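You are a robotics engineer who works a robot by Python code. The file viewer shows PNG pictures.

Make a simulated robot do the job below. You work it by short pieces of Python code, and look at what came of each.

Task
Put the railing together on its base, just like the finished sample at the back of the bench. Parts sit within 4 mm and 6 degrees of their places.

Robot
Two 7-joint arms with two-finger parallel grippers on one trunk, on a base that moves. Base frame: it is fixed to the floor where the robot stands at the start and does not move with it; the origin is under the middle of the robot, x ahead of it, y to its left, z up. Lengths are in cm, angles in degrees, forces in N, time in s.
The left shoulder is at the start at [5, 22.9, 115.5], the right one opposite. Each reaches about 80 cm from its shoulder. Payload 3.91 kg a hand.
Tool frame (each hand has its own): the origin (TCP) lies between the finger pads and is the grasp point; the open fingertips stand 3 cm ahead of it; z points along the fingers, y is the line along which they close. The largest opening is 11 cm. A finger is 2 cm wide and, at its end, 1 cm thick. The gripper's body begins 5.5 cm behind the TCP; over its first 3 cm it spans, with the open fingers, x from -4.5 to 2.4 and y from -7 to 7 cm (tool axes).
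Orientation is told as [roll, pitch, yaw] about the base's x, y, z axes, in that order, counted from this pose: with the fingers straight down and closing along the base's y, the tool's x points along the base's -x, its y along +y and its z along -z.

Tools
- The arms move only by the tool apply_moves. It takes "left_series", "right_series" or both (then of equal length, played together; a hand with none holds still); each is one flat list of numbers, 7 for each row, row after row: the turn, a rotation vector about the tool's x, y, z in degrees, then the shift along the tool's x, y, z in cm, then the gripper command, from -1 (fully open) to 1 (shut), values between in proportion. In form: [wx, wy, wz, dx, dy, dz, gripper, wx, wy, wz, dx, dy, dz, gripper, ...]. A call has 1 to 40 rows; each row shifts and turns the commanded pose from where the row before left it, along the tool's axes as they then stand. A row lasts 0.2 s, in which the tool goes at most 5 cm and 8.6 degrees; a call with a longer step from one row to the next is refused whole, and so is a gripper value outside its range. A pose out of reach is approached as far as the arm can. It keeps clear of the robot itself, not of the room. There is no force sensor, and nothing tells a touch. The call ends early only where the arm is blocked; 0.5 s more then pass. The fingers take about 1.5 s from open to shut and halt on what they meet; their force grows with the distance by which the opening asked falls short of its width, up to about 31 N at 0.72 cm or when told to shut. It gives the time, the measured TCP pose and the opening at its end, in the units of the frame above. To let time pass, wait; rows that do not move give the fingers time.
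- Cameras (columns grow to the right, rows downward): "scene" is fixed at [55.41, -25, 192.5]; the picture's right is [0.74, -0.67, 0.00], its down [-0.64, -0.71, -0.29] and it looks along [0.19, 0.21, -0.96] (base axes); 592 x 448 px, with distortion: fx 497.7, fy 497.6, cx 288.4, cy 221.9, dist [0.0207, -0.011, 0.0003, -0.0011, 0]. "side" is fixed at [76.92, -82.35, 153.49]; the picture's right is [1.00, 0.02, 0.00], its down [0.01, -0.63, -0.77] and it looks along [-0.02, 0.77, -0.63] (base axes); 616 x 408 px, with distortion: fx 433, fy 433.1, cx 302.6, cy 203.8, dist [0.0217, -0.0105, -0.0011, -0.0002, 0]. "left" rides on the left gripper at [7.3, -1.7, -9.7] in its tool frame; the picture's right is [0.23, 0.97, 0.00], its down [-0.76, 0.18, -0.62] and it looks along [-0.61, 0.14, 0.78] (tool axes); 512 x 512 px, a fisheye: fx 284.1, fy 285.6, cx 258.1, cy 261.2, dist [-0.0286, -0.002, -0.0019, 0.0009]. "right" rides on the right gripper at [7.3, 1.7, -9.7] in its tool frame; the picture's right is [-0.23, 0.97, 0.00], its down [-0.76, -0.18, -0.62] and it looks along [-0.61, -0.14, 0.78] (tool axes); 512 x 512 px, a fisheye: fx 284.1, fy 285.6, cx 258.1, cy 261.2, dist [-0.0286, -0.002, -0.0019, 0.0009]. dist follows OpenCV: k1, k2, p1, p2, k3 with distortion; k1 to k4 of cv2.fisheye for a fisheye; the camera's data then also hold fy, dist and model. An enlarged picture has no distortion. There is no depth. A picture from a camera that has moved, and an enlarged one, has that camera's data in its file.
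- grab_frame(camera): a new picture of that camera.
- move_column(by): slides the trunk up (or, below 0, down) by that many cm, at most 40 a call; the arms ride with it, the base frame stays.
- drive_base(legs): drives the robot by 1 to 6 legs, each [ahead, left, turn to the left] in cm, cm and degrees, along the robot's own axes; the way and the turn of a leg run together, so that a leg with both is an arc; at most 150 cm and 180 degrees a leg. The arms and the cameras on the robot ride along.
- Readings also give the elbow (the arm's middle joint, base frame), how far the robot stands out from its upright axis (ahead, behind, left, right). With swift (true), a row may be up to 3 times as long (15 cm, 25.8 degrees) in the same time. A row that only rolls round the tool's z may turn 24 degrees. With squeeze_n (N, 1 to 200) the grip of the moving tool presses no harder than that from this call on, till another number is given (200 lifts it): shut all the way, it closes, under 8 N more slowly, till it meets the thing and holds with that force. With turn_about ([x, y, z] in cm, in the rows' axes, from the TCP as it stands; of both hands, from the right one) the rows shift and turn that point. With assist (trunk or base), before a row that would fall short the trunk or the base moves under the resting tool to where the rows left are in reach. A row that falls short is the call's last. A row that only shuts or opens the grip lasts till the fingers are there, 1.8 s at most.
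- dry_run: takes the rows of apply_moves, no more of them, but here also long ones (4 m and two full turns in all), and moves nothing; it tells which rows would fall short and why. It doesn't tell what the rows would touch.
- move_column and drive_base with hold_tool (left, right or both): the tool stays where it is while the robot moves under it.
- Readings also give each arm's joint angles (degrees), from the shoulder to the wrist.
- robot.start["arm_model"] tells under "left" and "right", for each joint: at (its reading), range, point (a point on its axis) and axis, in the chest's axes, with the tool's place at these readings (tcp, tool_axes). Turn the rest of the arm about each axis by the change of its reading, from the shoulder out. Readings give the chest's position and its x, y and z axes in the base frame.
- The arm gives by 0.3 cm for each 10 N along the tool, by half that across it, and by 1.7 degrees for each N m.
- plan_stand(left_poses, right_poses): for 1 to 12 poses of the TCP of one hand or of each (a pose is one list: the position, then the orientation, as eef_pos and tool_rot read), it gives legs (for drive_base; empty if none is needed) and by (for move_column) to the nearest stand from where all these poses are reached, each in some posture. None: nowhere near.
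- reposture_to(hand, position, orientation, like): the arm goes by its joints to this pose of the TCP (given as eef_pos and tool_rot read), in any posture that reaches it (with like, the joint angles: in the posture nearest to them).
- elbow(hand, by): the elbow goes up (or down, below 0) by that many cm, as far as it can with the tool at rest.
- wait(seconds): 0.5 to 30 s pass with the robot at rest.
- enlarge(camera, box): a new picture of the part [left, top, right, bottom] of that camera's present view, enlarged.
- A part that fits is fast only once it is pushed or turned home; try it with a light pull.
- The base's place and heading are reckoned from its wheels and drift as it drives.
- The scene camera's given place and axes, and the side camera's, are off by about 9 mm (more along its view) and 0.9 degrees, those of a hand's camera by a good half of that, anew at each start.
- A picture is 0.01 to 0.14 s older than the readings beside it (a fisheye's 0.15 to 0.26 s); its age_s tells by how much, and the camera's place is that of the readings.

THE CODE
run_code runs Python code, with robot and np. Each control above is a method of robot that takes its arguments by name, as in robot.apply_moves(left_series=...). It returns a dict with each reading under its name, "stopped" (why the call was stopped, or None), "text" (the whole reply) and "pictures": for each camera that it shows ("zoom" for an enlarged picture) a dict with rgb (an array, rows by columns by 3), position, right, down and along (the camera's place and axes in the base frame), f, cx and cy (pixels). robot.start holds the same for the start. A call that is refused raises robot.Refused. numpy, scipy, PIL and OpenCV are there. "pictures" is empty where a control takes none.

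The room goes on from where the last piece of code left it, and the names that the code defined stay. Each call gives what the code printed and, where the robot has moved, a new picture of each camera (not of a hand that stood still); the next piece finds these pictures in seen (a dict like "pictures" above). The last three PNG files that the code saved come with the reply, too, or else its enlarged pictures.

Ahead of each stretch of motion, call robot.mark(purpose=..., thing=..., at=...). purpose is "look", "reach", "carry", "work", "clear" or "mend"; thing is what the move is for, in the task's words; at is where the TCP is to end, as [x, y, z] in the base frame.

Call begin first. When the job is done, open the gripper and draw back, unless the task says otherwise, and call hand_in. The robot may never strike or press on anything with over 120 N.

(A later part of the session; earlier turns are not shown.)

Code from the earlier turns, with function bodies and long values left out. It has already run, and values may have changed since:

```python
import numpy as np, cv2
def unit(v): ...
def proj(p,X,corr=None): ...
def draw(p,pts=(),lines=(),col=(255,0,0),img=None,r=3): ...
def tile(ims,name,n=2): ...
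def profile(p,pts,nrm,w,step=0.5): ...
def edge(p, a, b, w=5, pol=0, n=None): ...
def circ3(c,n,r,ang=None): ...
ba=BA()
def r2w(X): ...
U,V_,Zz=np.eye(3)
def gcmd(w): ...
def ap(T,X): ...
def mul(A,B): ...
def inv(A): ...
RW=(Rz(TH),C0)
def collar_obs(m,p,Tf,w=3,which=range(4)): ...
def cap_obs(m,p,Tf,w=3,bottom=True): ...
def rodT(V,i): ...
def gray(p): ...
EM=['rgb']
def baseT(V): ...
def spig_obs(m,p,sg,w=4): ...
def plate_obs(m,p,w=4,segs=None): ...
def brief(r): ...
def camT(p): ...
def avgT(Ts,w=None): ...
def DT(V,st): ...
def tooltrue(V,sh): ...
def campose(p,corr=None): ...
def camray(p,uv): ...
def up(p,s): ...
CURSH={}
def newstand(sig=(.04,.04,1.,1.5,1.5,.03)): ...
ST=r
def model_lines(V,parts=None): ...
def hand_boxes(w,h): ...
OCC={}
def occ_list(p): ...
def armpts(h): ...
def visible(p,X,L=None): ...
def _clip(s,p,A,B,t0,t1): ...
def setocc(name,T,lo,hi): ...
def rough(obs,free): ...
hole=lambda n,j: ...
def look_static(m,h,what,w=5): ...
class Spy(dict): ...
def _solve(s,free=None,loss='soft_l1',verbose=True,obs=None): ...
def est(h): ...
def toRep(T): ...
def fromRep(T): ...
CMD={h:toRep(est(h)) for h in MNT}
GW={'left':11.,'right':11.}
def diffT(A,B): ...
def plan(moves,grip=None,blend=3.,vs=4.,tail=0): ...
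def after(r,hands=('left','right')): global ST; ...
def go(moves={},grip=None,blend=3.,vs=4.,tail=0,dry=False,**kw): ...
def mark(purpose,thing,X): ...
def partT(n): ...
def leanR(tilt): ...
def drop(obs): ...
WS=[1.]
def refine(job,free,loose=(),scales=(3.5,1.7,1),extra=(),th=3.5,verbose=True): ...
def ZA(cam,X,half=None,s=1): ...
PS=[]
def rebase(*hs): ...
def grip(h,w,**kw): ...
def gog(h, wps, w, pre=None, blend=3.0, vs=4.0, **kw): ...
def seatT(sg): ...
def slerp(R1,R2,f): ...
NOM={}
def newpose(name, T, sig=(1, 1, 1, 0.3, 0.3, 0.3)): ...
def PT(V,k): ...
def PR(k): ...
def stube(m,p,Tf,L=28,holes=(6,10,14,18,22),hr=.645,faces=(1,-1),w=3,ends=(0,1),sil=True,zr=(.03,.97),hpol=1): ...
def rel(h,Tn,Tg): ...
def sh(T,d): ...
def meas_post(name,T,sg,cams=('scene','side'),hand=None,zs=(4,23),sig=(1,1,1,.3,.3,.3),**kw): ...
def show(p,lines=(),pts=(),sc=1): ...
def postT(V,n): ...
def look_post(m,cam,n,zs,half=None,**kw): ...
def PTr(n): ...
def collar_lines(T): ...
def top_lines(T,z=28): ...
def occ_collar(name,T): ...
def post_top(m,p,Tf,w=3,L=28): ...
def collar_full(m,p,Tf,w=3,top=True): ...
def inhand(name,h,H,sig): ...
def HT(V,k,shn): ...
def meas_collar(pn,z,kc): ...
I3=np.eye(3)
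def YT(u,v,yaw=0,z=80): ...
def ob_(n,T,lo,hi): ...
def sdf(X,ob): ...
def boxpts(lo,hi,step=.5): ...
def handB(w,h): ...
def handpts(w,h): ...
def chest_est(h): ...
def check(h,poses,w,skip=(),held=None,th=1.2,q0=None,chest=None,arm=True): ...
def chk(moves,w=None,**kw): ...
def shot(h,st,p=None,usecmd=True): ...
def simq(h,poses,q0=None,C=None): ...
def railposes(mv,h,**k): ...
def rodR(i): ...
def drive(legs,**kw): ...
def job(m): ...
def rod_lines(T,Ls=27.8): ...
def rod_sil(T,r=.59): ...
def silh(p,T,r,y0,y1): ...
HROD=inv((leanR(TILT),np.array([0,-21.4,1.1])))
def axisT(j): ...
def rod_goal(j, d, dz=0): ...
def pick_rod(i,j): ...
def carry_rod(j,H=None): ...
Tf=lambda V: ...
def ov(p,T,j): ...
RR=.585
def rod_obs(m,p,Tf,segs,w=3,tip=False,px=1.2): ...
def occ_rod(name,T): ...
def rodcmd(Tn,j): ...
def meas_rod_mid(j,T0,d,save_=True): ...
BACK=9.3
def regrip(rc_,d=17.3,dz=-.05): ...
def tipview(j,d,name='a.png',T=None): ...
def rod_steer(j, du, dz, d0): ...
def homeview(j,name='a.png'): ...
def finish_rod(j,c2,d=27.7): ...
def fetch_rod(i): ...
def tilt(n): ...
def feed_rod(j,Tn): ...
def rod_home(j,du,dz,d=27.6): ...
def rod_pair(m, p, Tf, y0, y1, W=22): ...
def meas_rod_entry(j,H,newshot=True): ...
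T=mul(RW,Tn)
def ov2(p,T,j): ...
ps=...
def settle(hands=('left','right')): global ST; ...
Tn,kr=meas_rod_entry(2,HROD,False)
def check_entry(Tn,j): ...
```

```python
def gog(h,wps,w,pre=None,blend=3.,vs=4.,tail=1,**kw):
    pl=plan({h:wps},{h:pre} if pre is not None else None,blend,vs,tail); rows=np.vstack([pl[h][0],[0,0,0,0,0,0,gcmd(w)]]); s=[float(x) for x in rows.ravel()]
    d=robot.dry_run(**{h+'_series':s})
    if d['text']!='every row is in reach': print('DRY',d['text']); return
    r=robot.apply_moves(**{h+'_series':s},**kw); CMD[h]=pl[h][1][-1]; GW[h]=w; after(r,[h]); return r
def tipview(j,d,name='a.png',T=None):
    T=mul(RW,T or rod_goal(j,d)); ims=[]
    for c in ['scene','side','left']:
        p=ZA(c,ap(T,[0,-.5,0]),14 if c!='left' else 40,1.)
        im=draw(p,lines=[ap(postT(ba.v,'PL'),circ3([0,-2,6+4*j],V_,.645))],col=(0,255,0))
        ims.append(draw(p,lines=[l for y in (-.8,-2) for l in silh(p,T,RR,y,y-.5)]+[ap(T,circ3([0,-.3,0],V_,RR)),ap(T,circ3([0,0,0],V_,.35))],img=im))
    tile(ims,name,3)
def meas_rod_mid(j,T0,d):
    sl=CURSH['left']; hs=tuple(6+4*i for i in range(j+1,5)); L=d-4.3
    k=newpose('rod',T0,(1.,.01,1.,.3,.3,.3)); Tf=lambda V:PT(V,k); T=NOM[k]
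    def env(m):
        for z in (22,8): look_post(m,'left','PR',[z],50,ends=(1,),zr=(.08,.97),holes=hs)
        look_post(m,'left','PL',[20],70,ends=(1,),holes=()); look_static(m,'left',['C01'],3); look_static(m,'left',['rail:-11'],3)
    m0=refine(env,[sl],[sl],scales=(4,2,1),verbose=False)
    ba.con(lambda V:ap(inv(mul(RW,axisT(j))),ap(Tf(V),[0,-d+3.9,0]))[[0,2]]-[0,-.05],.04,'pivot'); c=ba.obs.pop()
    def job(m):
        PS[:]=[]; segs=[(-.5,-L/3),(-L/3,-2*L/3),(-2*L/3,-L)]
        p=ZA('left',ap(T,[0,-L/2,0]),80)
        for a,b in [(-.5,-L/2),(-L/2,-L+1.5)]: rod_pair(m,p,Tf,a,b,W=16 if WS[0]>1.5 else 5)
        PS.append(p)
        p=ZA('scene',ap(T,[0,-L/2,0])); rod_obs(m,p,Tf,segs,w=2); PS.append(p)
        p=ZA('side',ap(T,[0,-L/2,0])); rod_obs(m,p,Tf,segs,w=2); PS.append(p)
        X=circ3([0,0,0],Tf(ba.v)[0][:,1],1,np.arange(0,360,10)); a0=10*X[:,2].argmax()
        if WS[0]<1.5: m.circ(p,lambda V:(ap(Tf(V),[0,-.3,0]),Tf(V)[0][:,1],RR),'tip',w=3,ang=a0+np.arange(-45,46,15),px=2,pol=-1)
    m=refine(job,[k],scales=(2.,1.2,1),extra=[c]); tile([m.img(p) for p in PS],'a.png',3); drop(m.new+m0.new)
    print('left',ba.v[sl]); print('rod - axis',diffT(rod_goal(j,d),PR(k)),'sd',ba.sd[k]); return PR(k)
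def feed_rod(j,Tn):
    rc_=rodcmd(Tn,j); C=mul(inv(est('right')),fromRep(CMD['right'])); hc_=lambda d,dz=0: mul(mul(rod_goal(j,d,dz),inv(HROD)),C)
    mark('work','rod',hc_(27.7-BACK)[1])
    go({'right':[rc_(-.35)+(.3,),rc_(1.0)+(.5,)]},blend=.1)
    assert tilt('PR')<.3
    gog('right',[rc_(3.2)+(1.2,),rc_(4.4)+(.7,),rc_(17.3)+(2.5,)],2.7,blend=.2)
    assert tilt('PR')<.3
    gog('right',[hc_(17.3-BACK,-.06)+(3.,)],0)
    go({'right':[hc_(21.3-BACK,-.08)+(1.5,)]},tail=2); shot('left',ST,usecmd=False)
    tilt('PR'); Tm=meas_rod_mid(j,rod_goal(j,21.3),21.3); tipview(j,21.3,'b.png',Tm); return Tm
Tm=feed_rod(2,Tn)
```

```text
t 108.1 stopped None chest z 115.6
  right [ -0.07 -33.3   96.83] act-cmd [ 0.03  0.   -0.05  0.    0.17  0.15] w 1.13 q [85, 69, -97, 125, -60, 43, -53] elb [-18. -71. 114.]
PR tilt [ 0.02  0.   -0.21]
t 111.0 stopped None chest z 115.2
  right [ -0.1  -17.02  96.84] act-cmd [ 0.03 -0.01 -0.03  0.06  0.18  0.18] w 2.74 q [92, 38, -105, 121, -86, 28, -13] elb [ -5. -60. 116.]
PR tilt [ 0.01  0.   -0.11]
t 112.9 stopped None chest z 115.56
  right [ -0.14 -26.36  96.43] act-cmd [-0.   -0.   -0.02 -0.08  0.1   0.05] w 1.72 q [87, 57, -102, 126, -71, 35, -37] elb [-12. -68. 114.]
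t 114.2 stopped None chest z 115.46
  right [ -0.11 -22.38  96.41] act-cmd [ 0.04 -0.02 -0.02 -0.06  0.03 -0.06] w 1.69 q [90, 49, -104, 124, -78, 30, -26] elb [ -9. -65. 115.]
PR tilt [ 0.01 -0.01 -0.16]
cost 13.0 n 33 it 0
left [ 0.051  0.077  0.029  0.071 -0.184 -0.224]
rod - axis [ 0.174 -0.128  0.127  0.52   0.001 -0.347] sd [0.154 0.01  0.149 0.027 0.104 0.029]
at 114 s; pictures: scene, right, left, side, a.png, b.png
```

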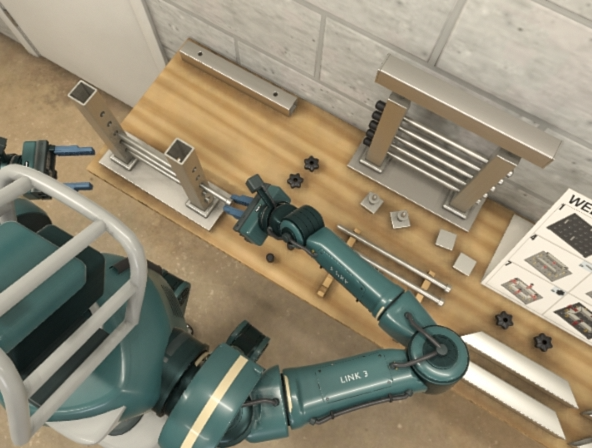

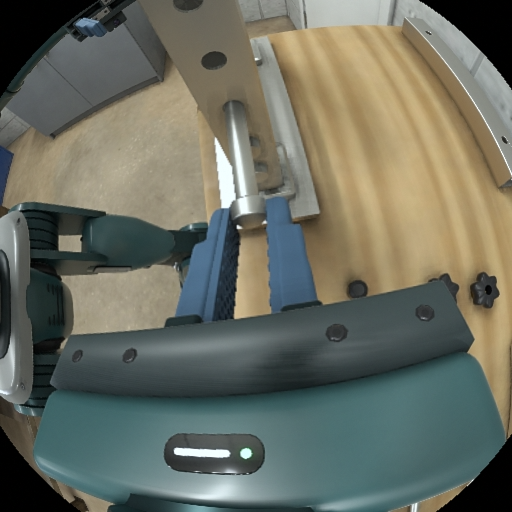

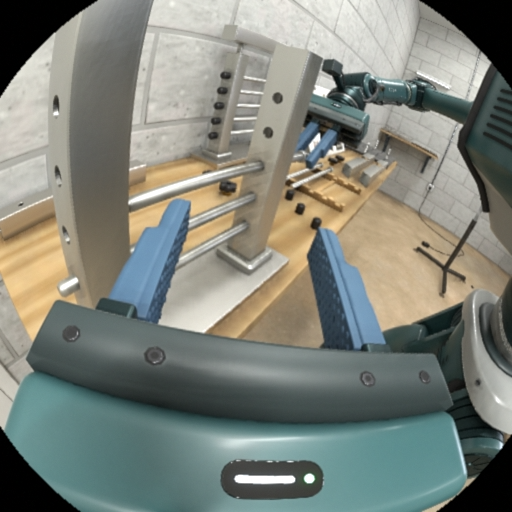

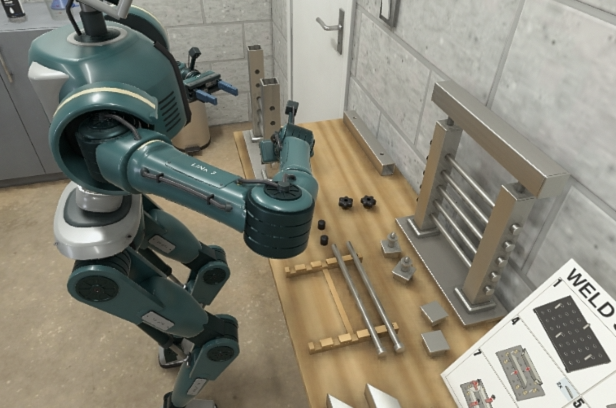

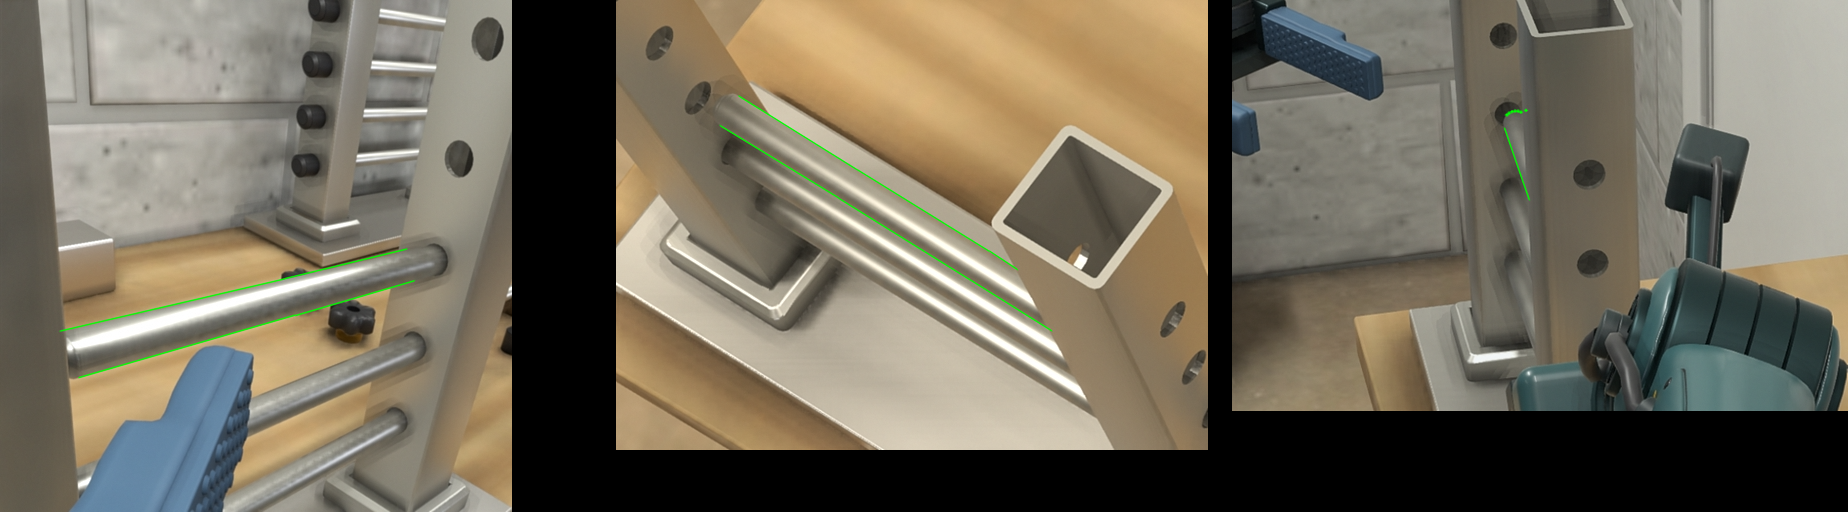

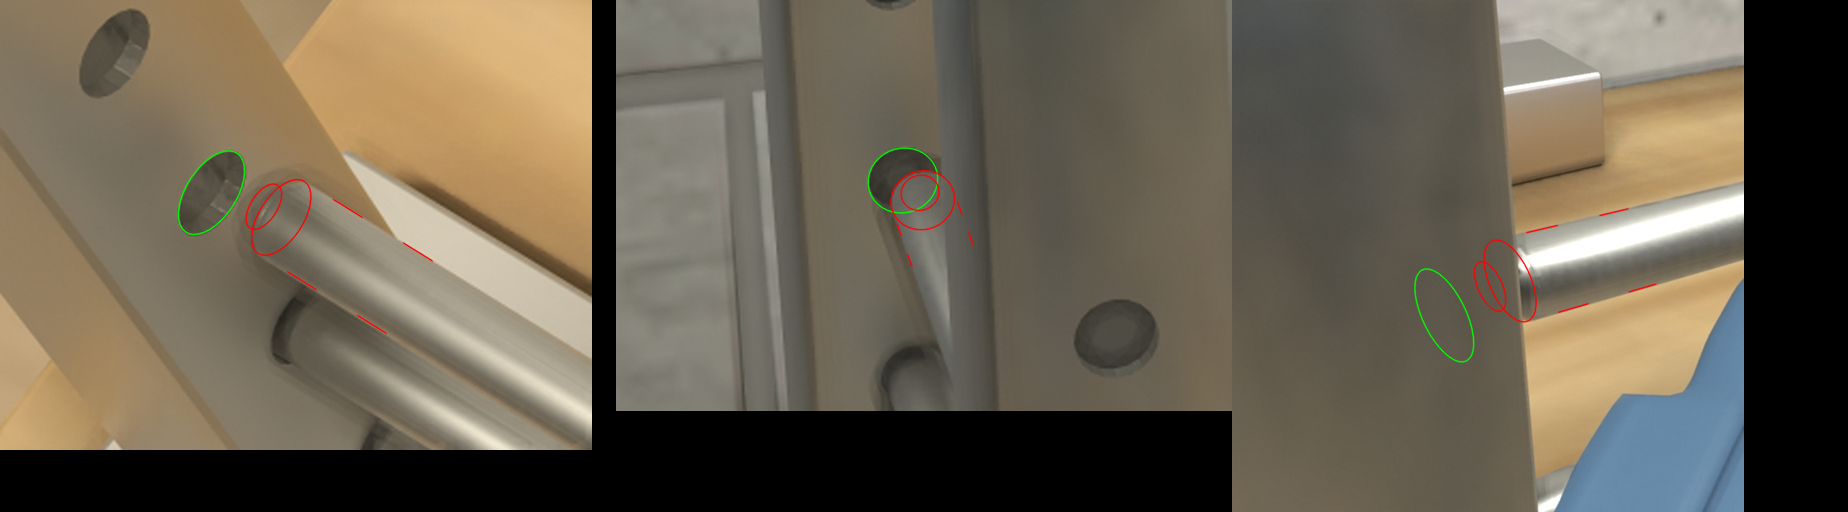

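```python
c2=rod_home(2,-.15,-.15,27.75)
```

```text
t 115.8 stopped None chest z 115.46
  right [ -0.01 -20.67  96.5 ] act-cmd [ 0.04 -0.02 -0.03  0.09  0.07 -0.05] w 1.69 q [91, 45, -105, 123, -80, 30, -23] elb [ -7. -64. 115.]
PL tilt [-0.01 -0.01 -0.  ]
t 117.5 stopped None chest z 115.46
  right [ -0.09 -15.92  96.5 ] act-cmd [-0.01 -0.03 -0.01  0.05  0.03 -0.05] w 1.69 q [92, 35, -105, 120, -88, 28, -10] elb [ -4. -59. 116.]
PL tilt [-0.01 -0.02  0.  ]
PR tilt [-0.02  0.01 -0.11]
at 118 s; pictures: scene, right, left, side, a.png
```

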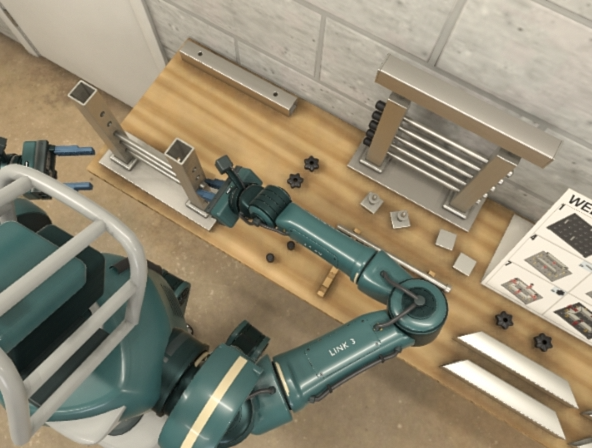

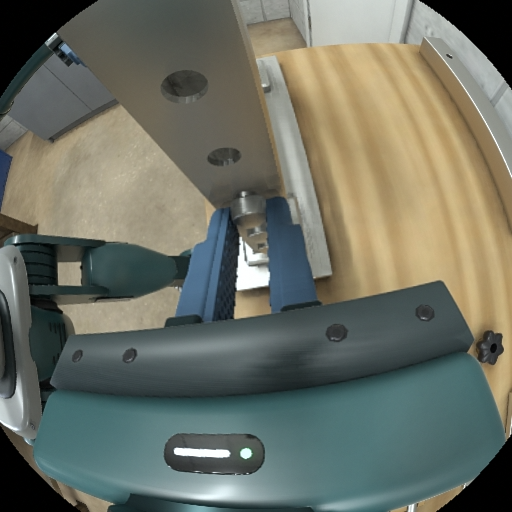

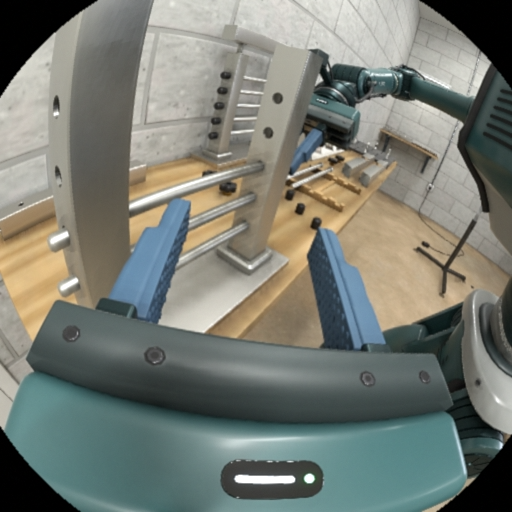

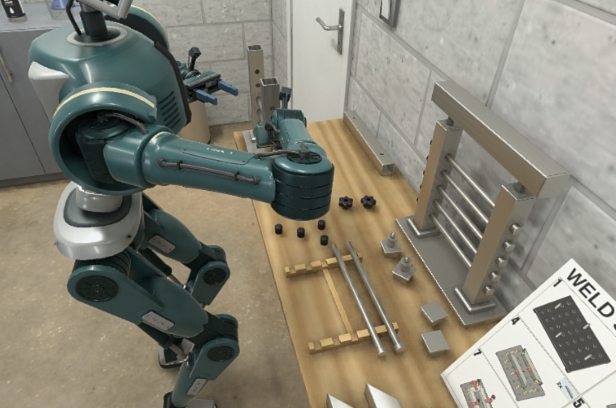

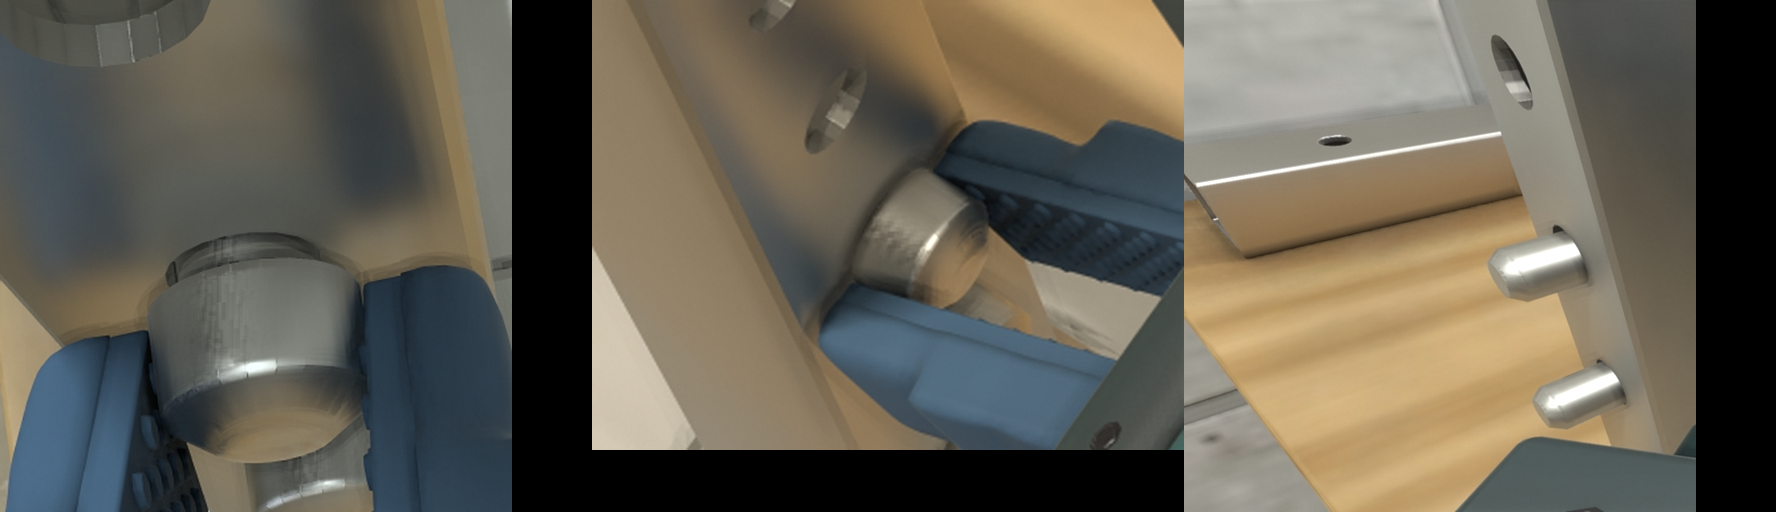

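```python
def carry_rod(j,H=None):
    H=H or HROD; Tt=mul(rod_goal(j,-.7),inv(H)); e=fromRep(CMD['right'])
    mv={'right':[sh(e,[0,0,4]),sh(Tt,[0,-5,0]),Tt+(2.,)]}
    chk(mv,1.2,held=ap(H,boxpts((-.6,-28.5,-.6),(.6,0,.6))),skip=('rackA','rackB'),th=.6)
    mark('carry','rod',mul(rod_goal(j,17.3),inv(H))[1]); go(mv,tail=2)
finish_rod(2,c2,27.8); fetch_rod(3); carry_rod(3)
Tn,kr=meas_rod_entry(3,HROD); check_entry(Tn,3)
```

```text
t 119.0 stopped None chest z 115.46
  right [ -0.1  -15.89  96.51] act-cmd [-0.02 -0.04  0.    0.06  0.04 -0.1 ] w 2.22 q [92, 35, -105, 120, -88, 28, -10] elb [ -4. -59. 116.]
right N 16 close: {('bench', 'hand'): (0.21, 15)} | ik err 0.0 margin 21 q [60, 64, -86, 56, -38, 81, -116] elbow [-17. -70. 108.]
t 123.1 stopped None chest z 115.62
  right [  8.72 -61.61  82.88] act-cmd [-0.03 -0.01 -0.02  0.05  0.   -0.06] w 1.16 q [65, 64, -94, 56, -34, 80, -118] elb [-17. -70. 109.]
right N 12 close: {} | ik err 0.0 margin 19 q [79, 73, -84, 125, -58, 51, -52] elbow [-20. -72. 114.]
t 126.0 stopped None chest z 115.7
  right [  0.09 -34.95 100.45] act-cmd [ 0.07 -0.02 -0.01 -0.15 -0.05  0.14] w 1.15 q [83, 72, -88, 125, -57, 51, -52] elb [-20. -72. 114.]
cost 38.9 n 179 it 0
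cost 50.0 n 229 it 0
rodH_42 [-0.05  -0.    -0.027 -0.028 -0.037  0.019] +- [0.154 0.01  0.067 0.015 0.072 0.043]
s81l [ 0.048  0.049 -0.021  0.109 -0.17  -0.227] +- [0.092 0.066 0.08  0.024 0.039 0.038]
s80r [ 0.195 -0.047  0.007  0.177 -0.005  0.196] +- [0.041 0.095 0.04  0.043 0.019 0.022]
rod - hole [ 0.081 -0.541 -0.129 -0.309  0.065  0.312] hand-cmd [ 0.226  0.202 -0.034 -0.259  0.066  0.339]
at 126 s; pictures: scene, right, side, a.png, b.png
```

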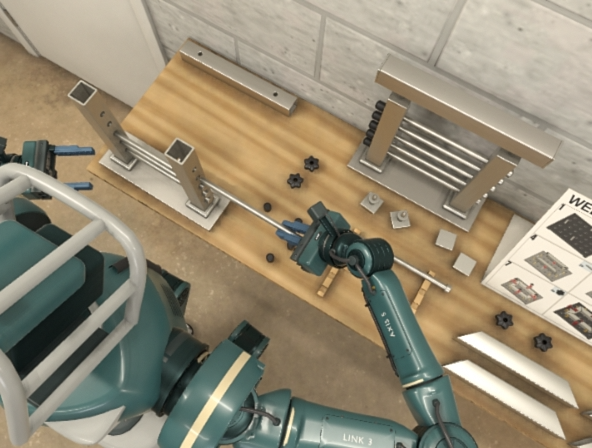

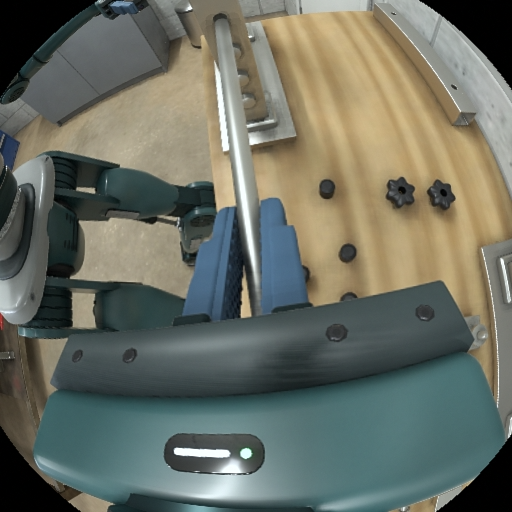

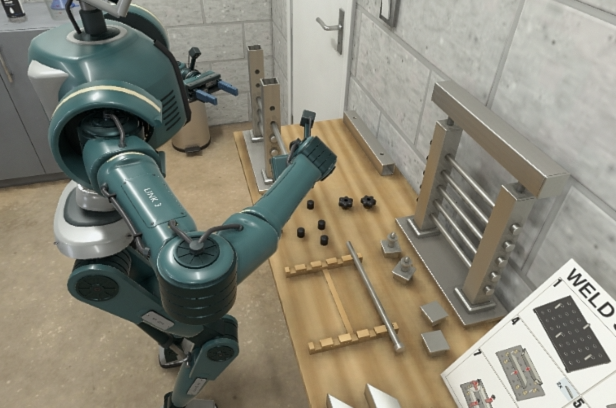

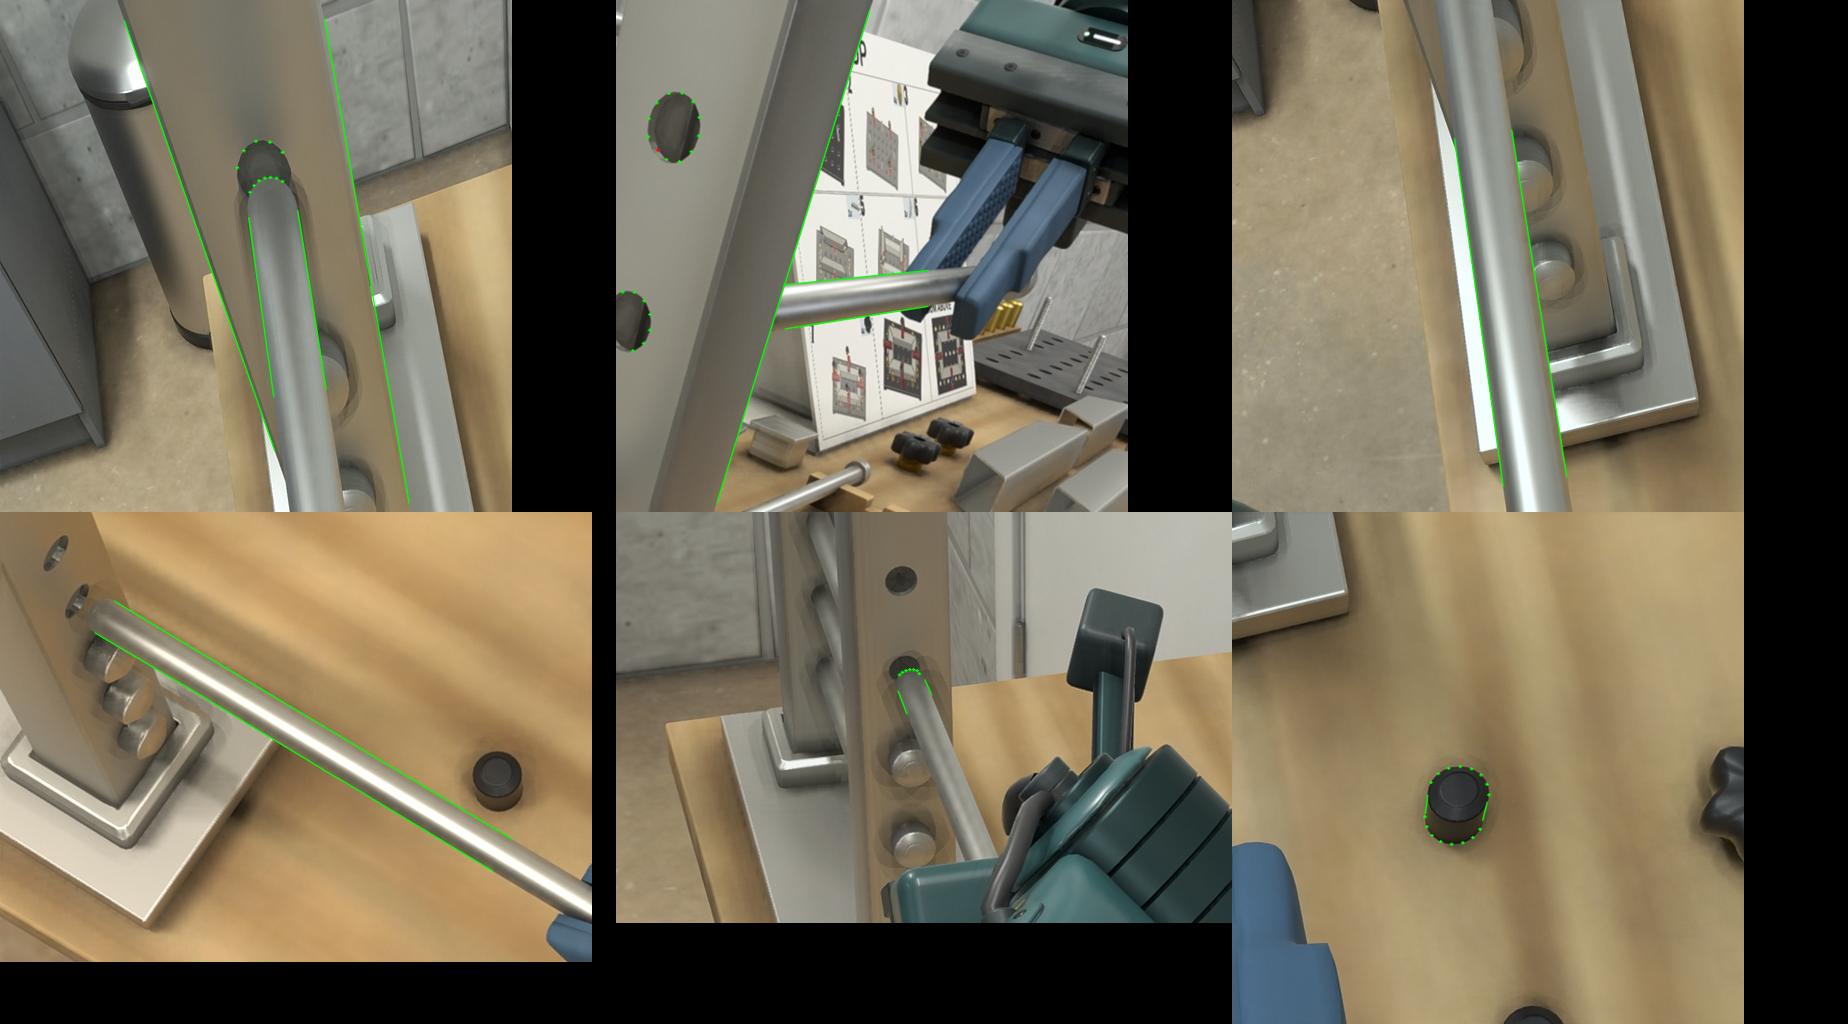

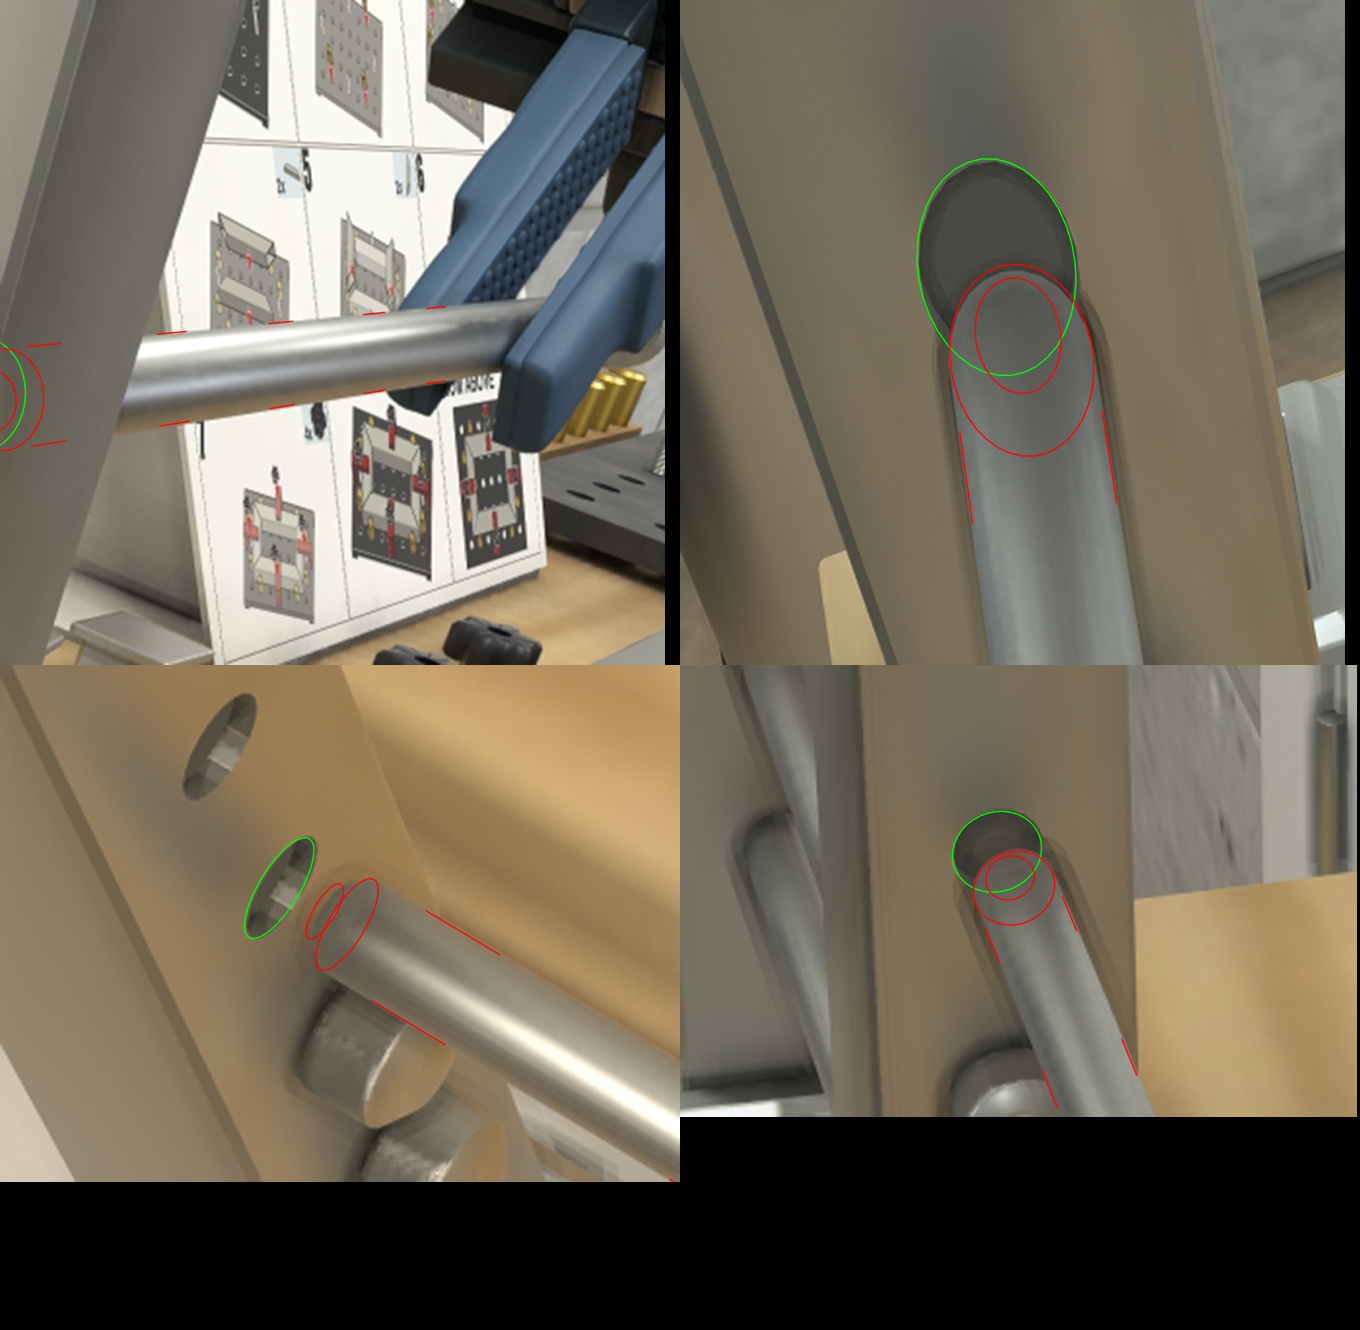

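```python
Tm=feed_rod(3,Tn)
```

```text
t 127.3 stopped None chest z 115.7
  right [ -0.12 -33.4  100.48] act-cmd [0.07 0.   0.   0.02 0.01 0.15] w 1.15 q [83, 71, -88, 126, -60, 48, -49] elb [-19. -72. 114.]
PR tilt [-0.   -0.   -0.01]
t 130.1 stopped None chest z 115.16
  right [ -0.15 -17.07 100.45] act-cmd [ 0.07  0.03 -0.02 -0.06 -0.02  0.17] w 2.73 q [92, 39, -98, 123, -83, 34, -11] elb [ -5. -61. 116.]
PR tilt [-0.01  0.02  0.06]
t 132.0 stopped None chest z 115.55
  right [ -0.19 -26.42 100.41] act-cmd [ 0.03  0.01 -0.02  0.05  0.01 -0.12] w 1.75 q [88, 58, -94, 127, -70, 40, -32] elb [-13. -68. 115.]
t 133.3 stopped None chest z 115.55
  right [ -0.16 -22.44 100.4 ] act-cmd [ 0.07 -0.01 -0.02  0.01  0.03 -0.11] w 1.71 q [89, 50, -95, 126, -77, 37, -23] elb [ -9. -66. 115.]
PR tilt [0.01 0.02 0.07]
cost 6.7 n 33 it 0
left [ 0.015  0.08   0.022  0.092 -0.185 -0.239]
rod - axis [ 0.101  0.131 -0.112 -0.127 -0.    -0.166] sd [0.136 0.01  0.142 0.025 0.106 0.025]
at 133 s; pictures: scene, right, side, a.png, b.png
```

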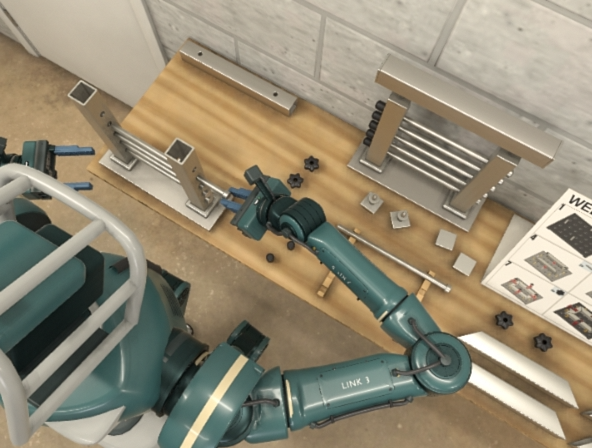

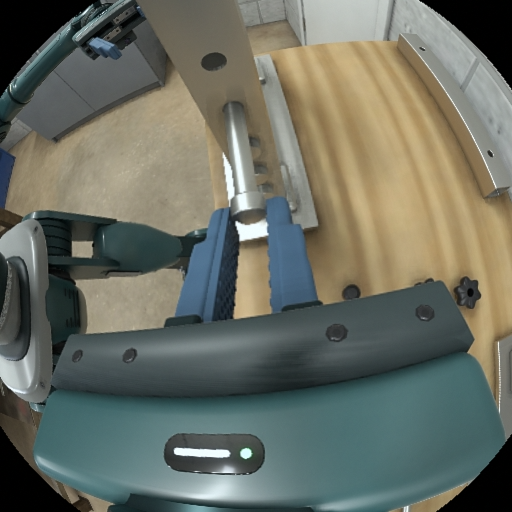

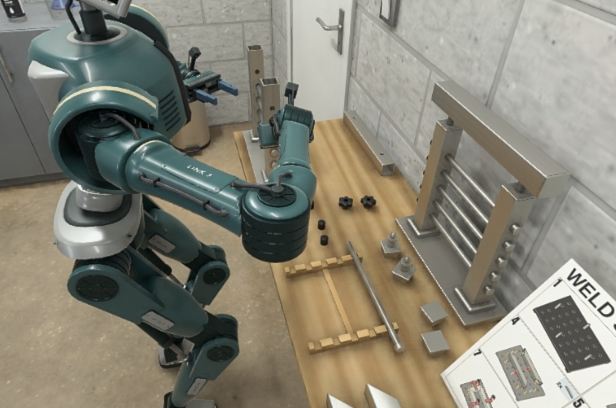

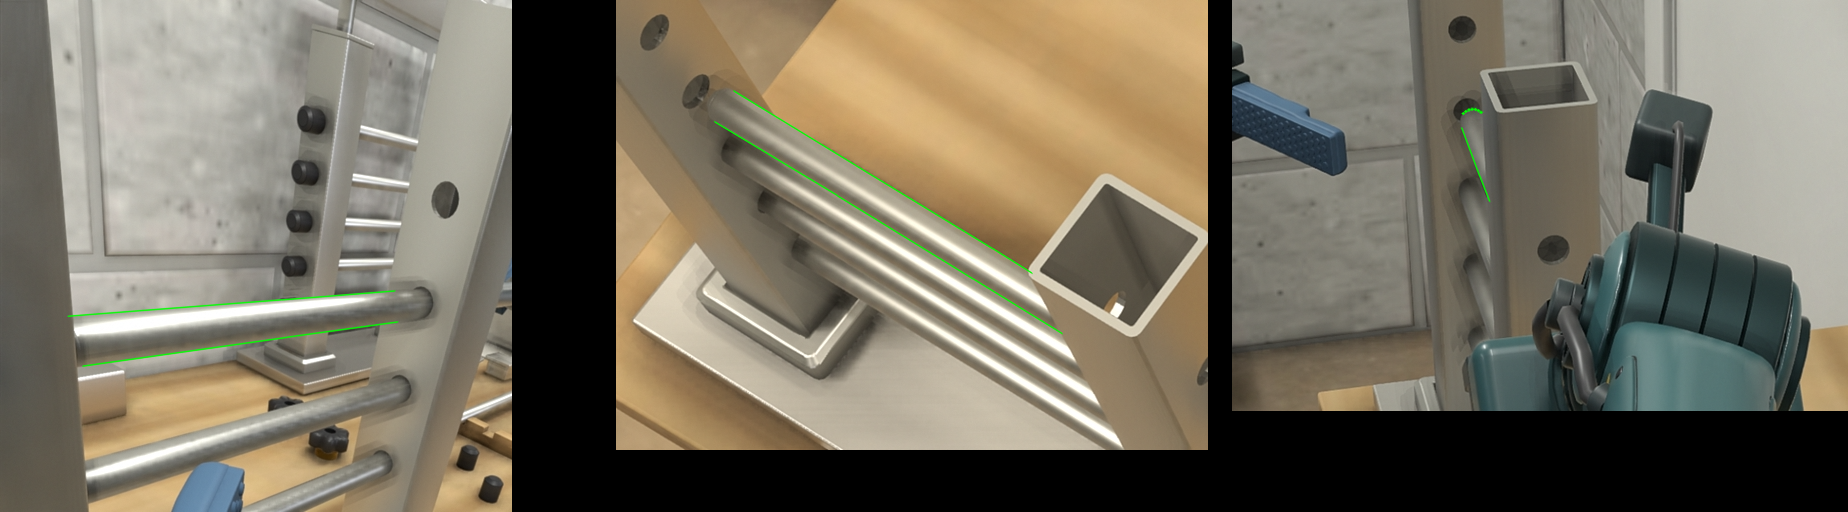

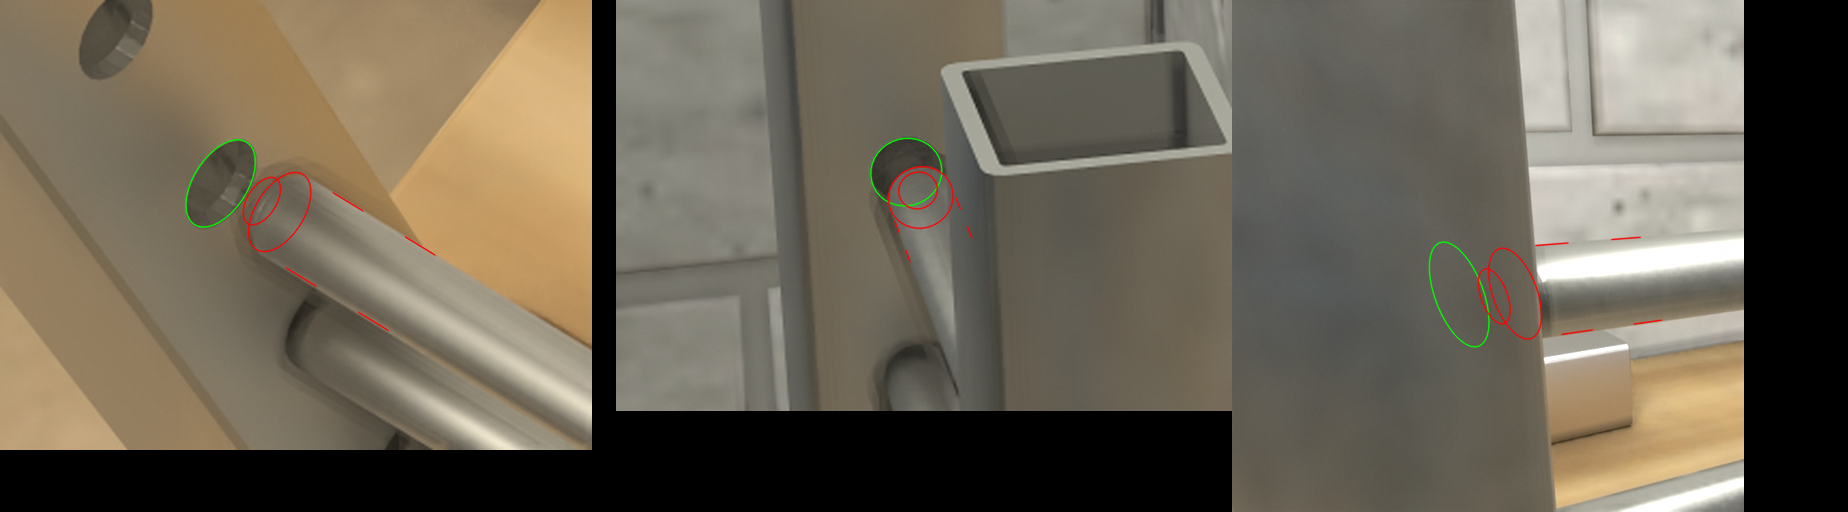

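```python
c2=rod_home(3,-.09,.08,27.6)
```

```text
t 134.9 stopped None chest z 115.5
  right [ -0.16 -20.78 100.35] act-cmd [ 0.01 -0.04 -0.01 -0.04 -0.02 -0.16] w 1.71 q [91, 47, -97, 125, -78, 35, -20] elb [ -8. -64. 116.]
PL tilt [-0.   -0.02  0.01]
t 136.7 stopped None chest z 115.5
  right [ -0.15 -16.14 100.34] act-cmd [ 0.04 -0.   -0.03  0.03 -0.01 -0.1 ] w 1.71 q [92, 37, -98, 122, -85, 33, -10] elb [ -5. -60. 116.]
PL tilt [ 0.   -0.02  0.02]
PR tilt [0.05 0.03 0.09]
at 137 s; pictures: scene, right, side, a.png
```

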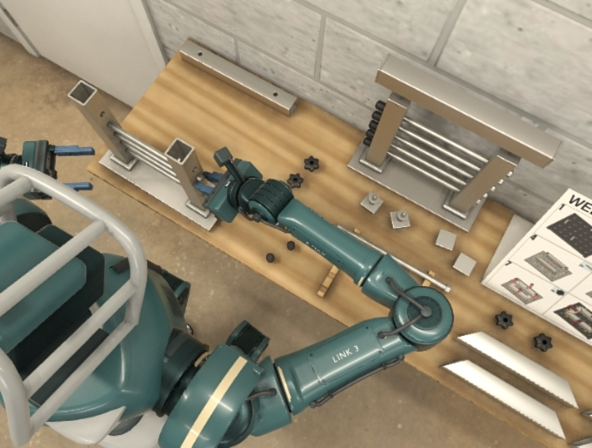

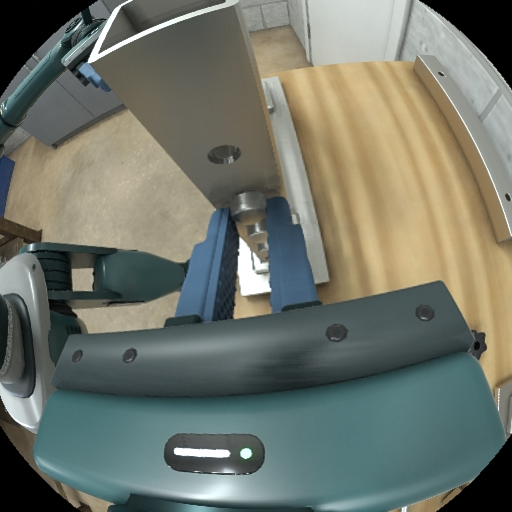

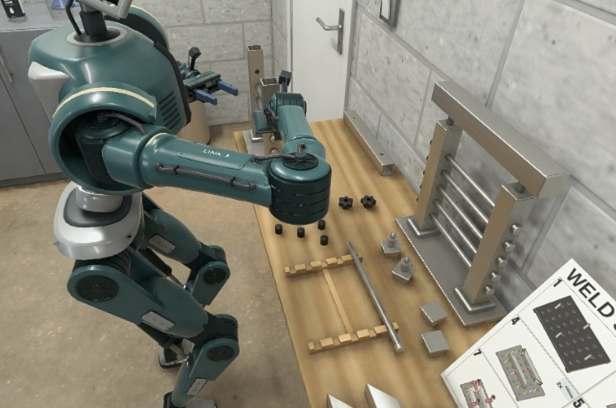

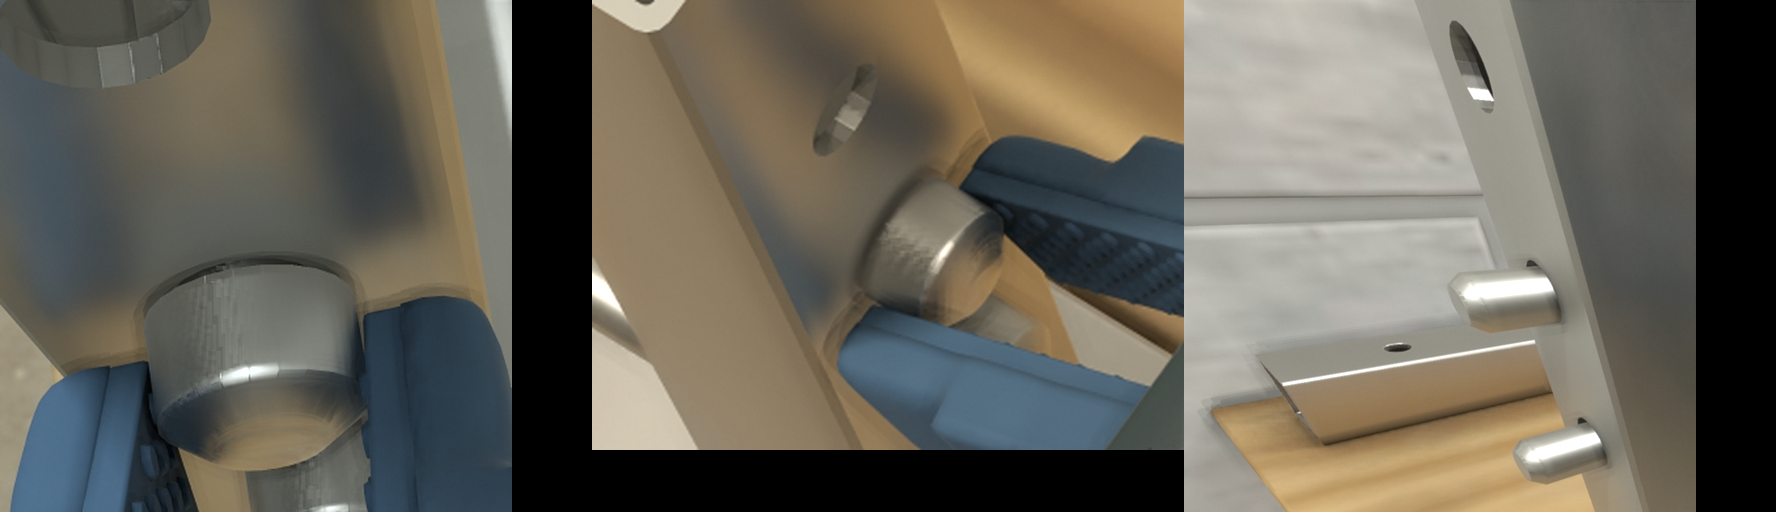

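```python
finish_rod(3,c2,27.65); fetch_rod(4); carry_rod(4)
Tn,kr=meas_rod_entry(4,HROD); check_entry(Tn,4)
```

```text
t 137.8 stopped None chest z 115.49
  right [ -0.18 -16.08 100.29] act-cmd [ 0.02  0.01 -0.08  0.04  0.03 -0.06] w 2.2 q [91, 37, -98, 122, -86, 33, -9] elb [ -5. -60. 116.]
right N 17 close: {('board', 'fore'): (1.6, 12), ('bench', 'hand'): (0.21, 16)} | ik err 0.0 margin 19 q [61, 56, -83, 43, -41, 86, -117] elbow [-14. -68. 107.]
t 142.0 stopped None chest z 115.52
  right [ 12.28 -61.46  82.87] act-cmd [ 0.    0.05 -0.03 -0.02  0.13  0.09] w 1.17 q [63, 56, -87, 43, -38, 86, -118] elb [-14. -67. 107.]
right N 13 close: {('board', 'fore'): (1.66, 0)} | ik err 0.0 margin 18 q [81, 73, -78, 126, -56, 56, -47] elbow [-20. -72. 114.]
t 145.1 stopped None chest z 115.52
  right [  0.07 -34.93 104.44] act-cmd [ 0.05  0.01 -0.02 -0.12  0.1   0.11] w 1.12 q [84, 72, -81, 125, -55, 56, -47] elb [-20. -72. 115.]
cost 28.8 n 155 it 0
dropped ['capside']
cost 51.3 n 200 it 0
rodH_50 [-0.197 -0.    -0.047 -0.027 -0.085  0.098] +- [0.16  0.01  0.07  0.016 0.079 0.044]
s93l [ 0.11   0.062 -0.06   0.11  -0.134 -0.266] +- [0.105 0.067 0.083 0.027 0.047 0.045]
s92r [0.262 0.071 0.059 0.025 0.045 0.17 ] +- [0.048 0.103 0.04  0.047 0.021 0.031]
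rod - hole [ 0.075 -0.622 -0.162 -0.297  0.352  0.271] hand-cmd [ 0.208  0.165 -0.155 -0.099  0.353  0.317]
at 145 s; pictures: scene, right, left, side, a.png, b.png
```

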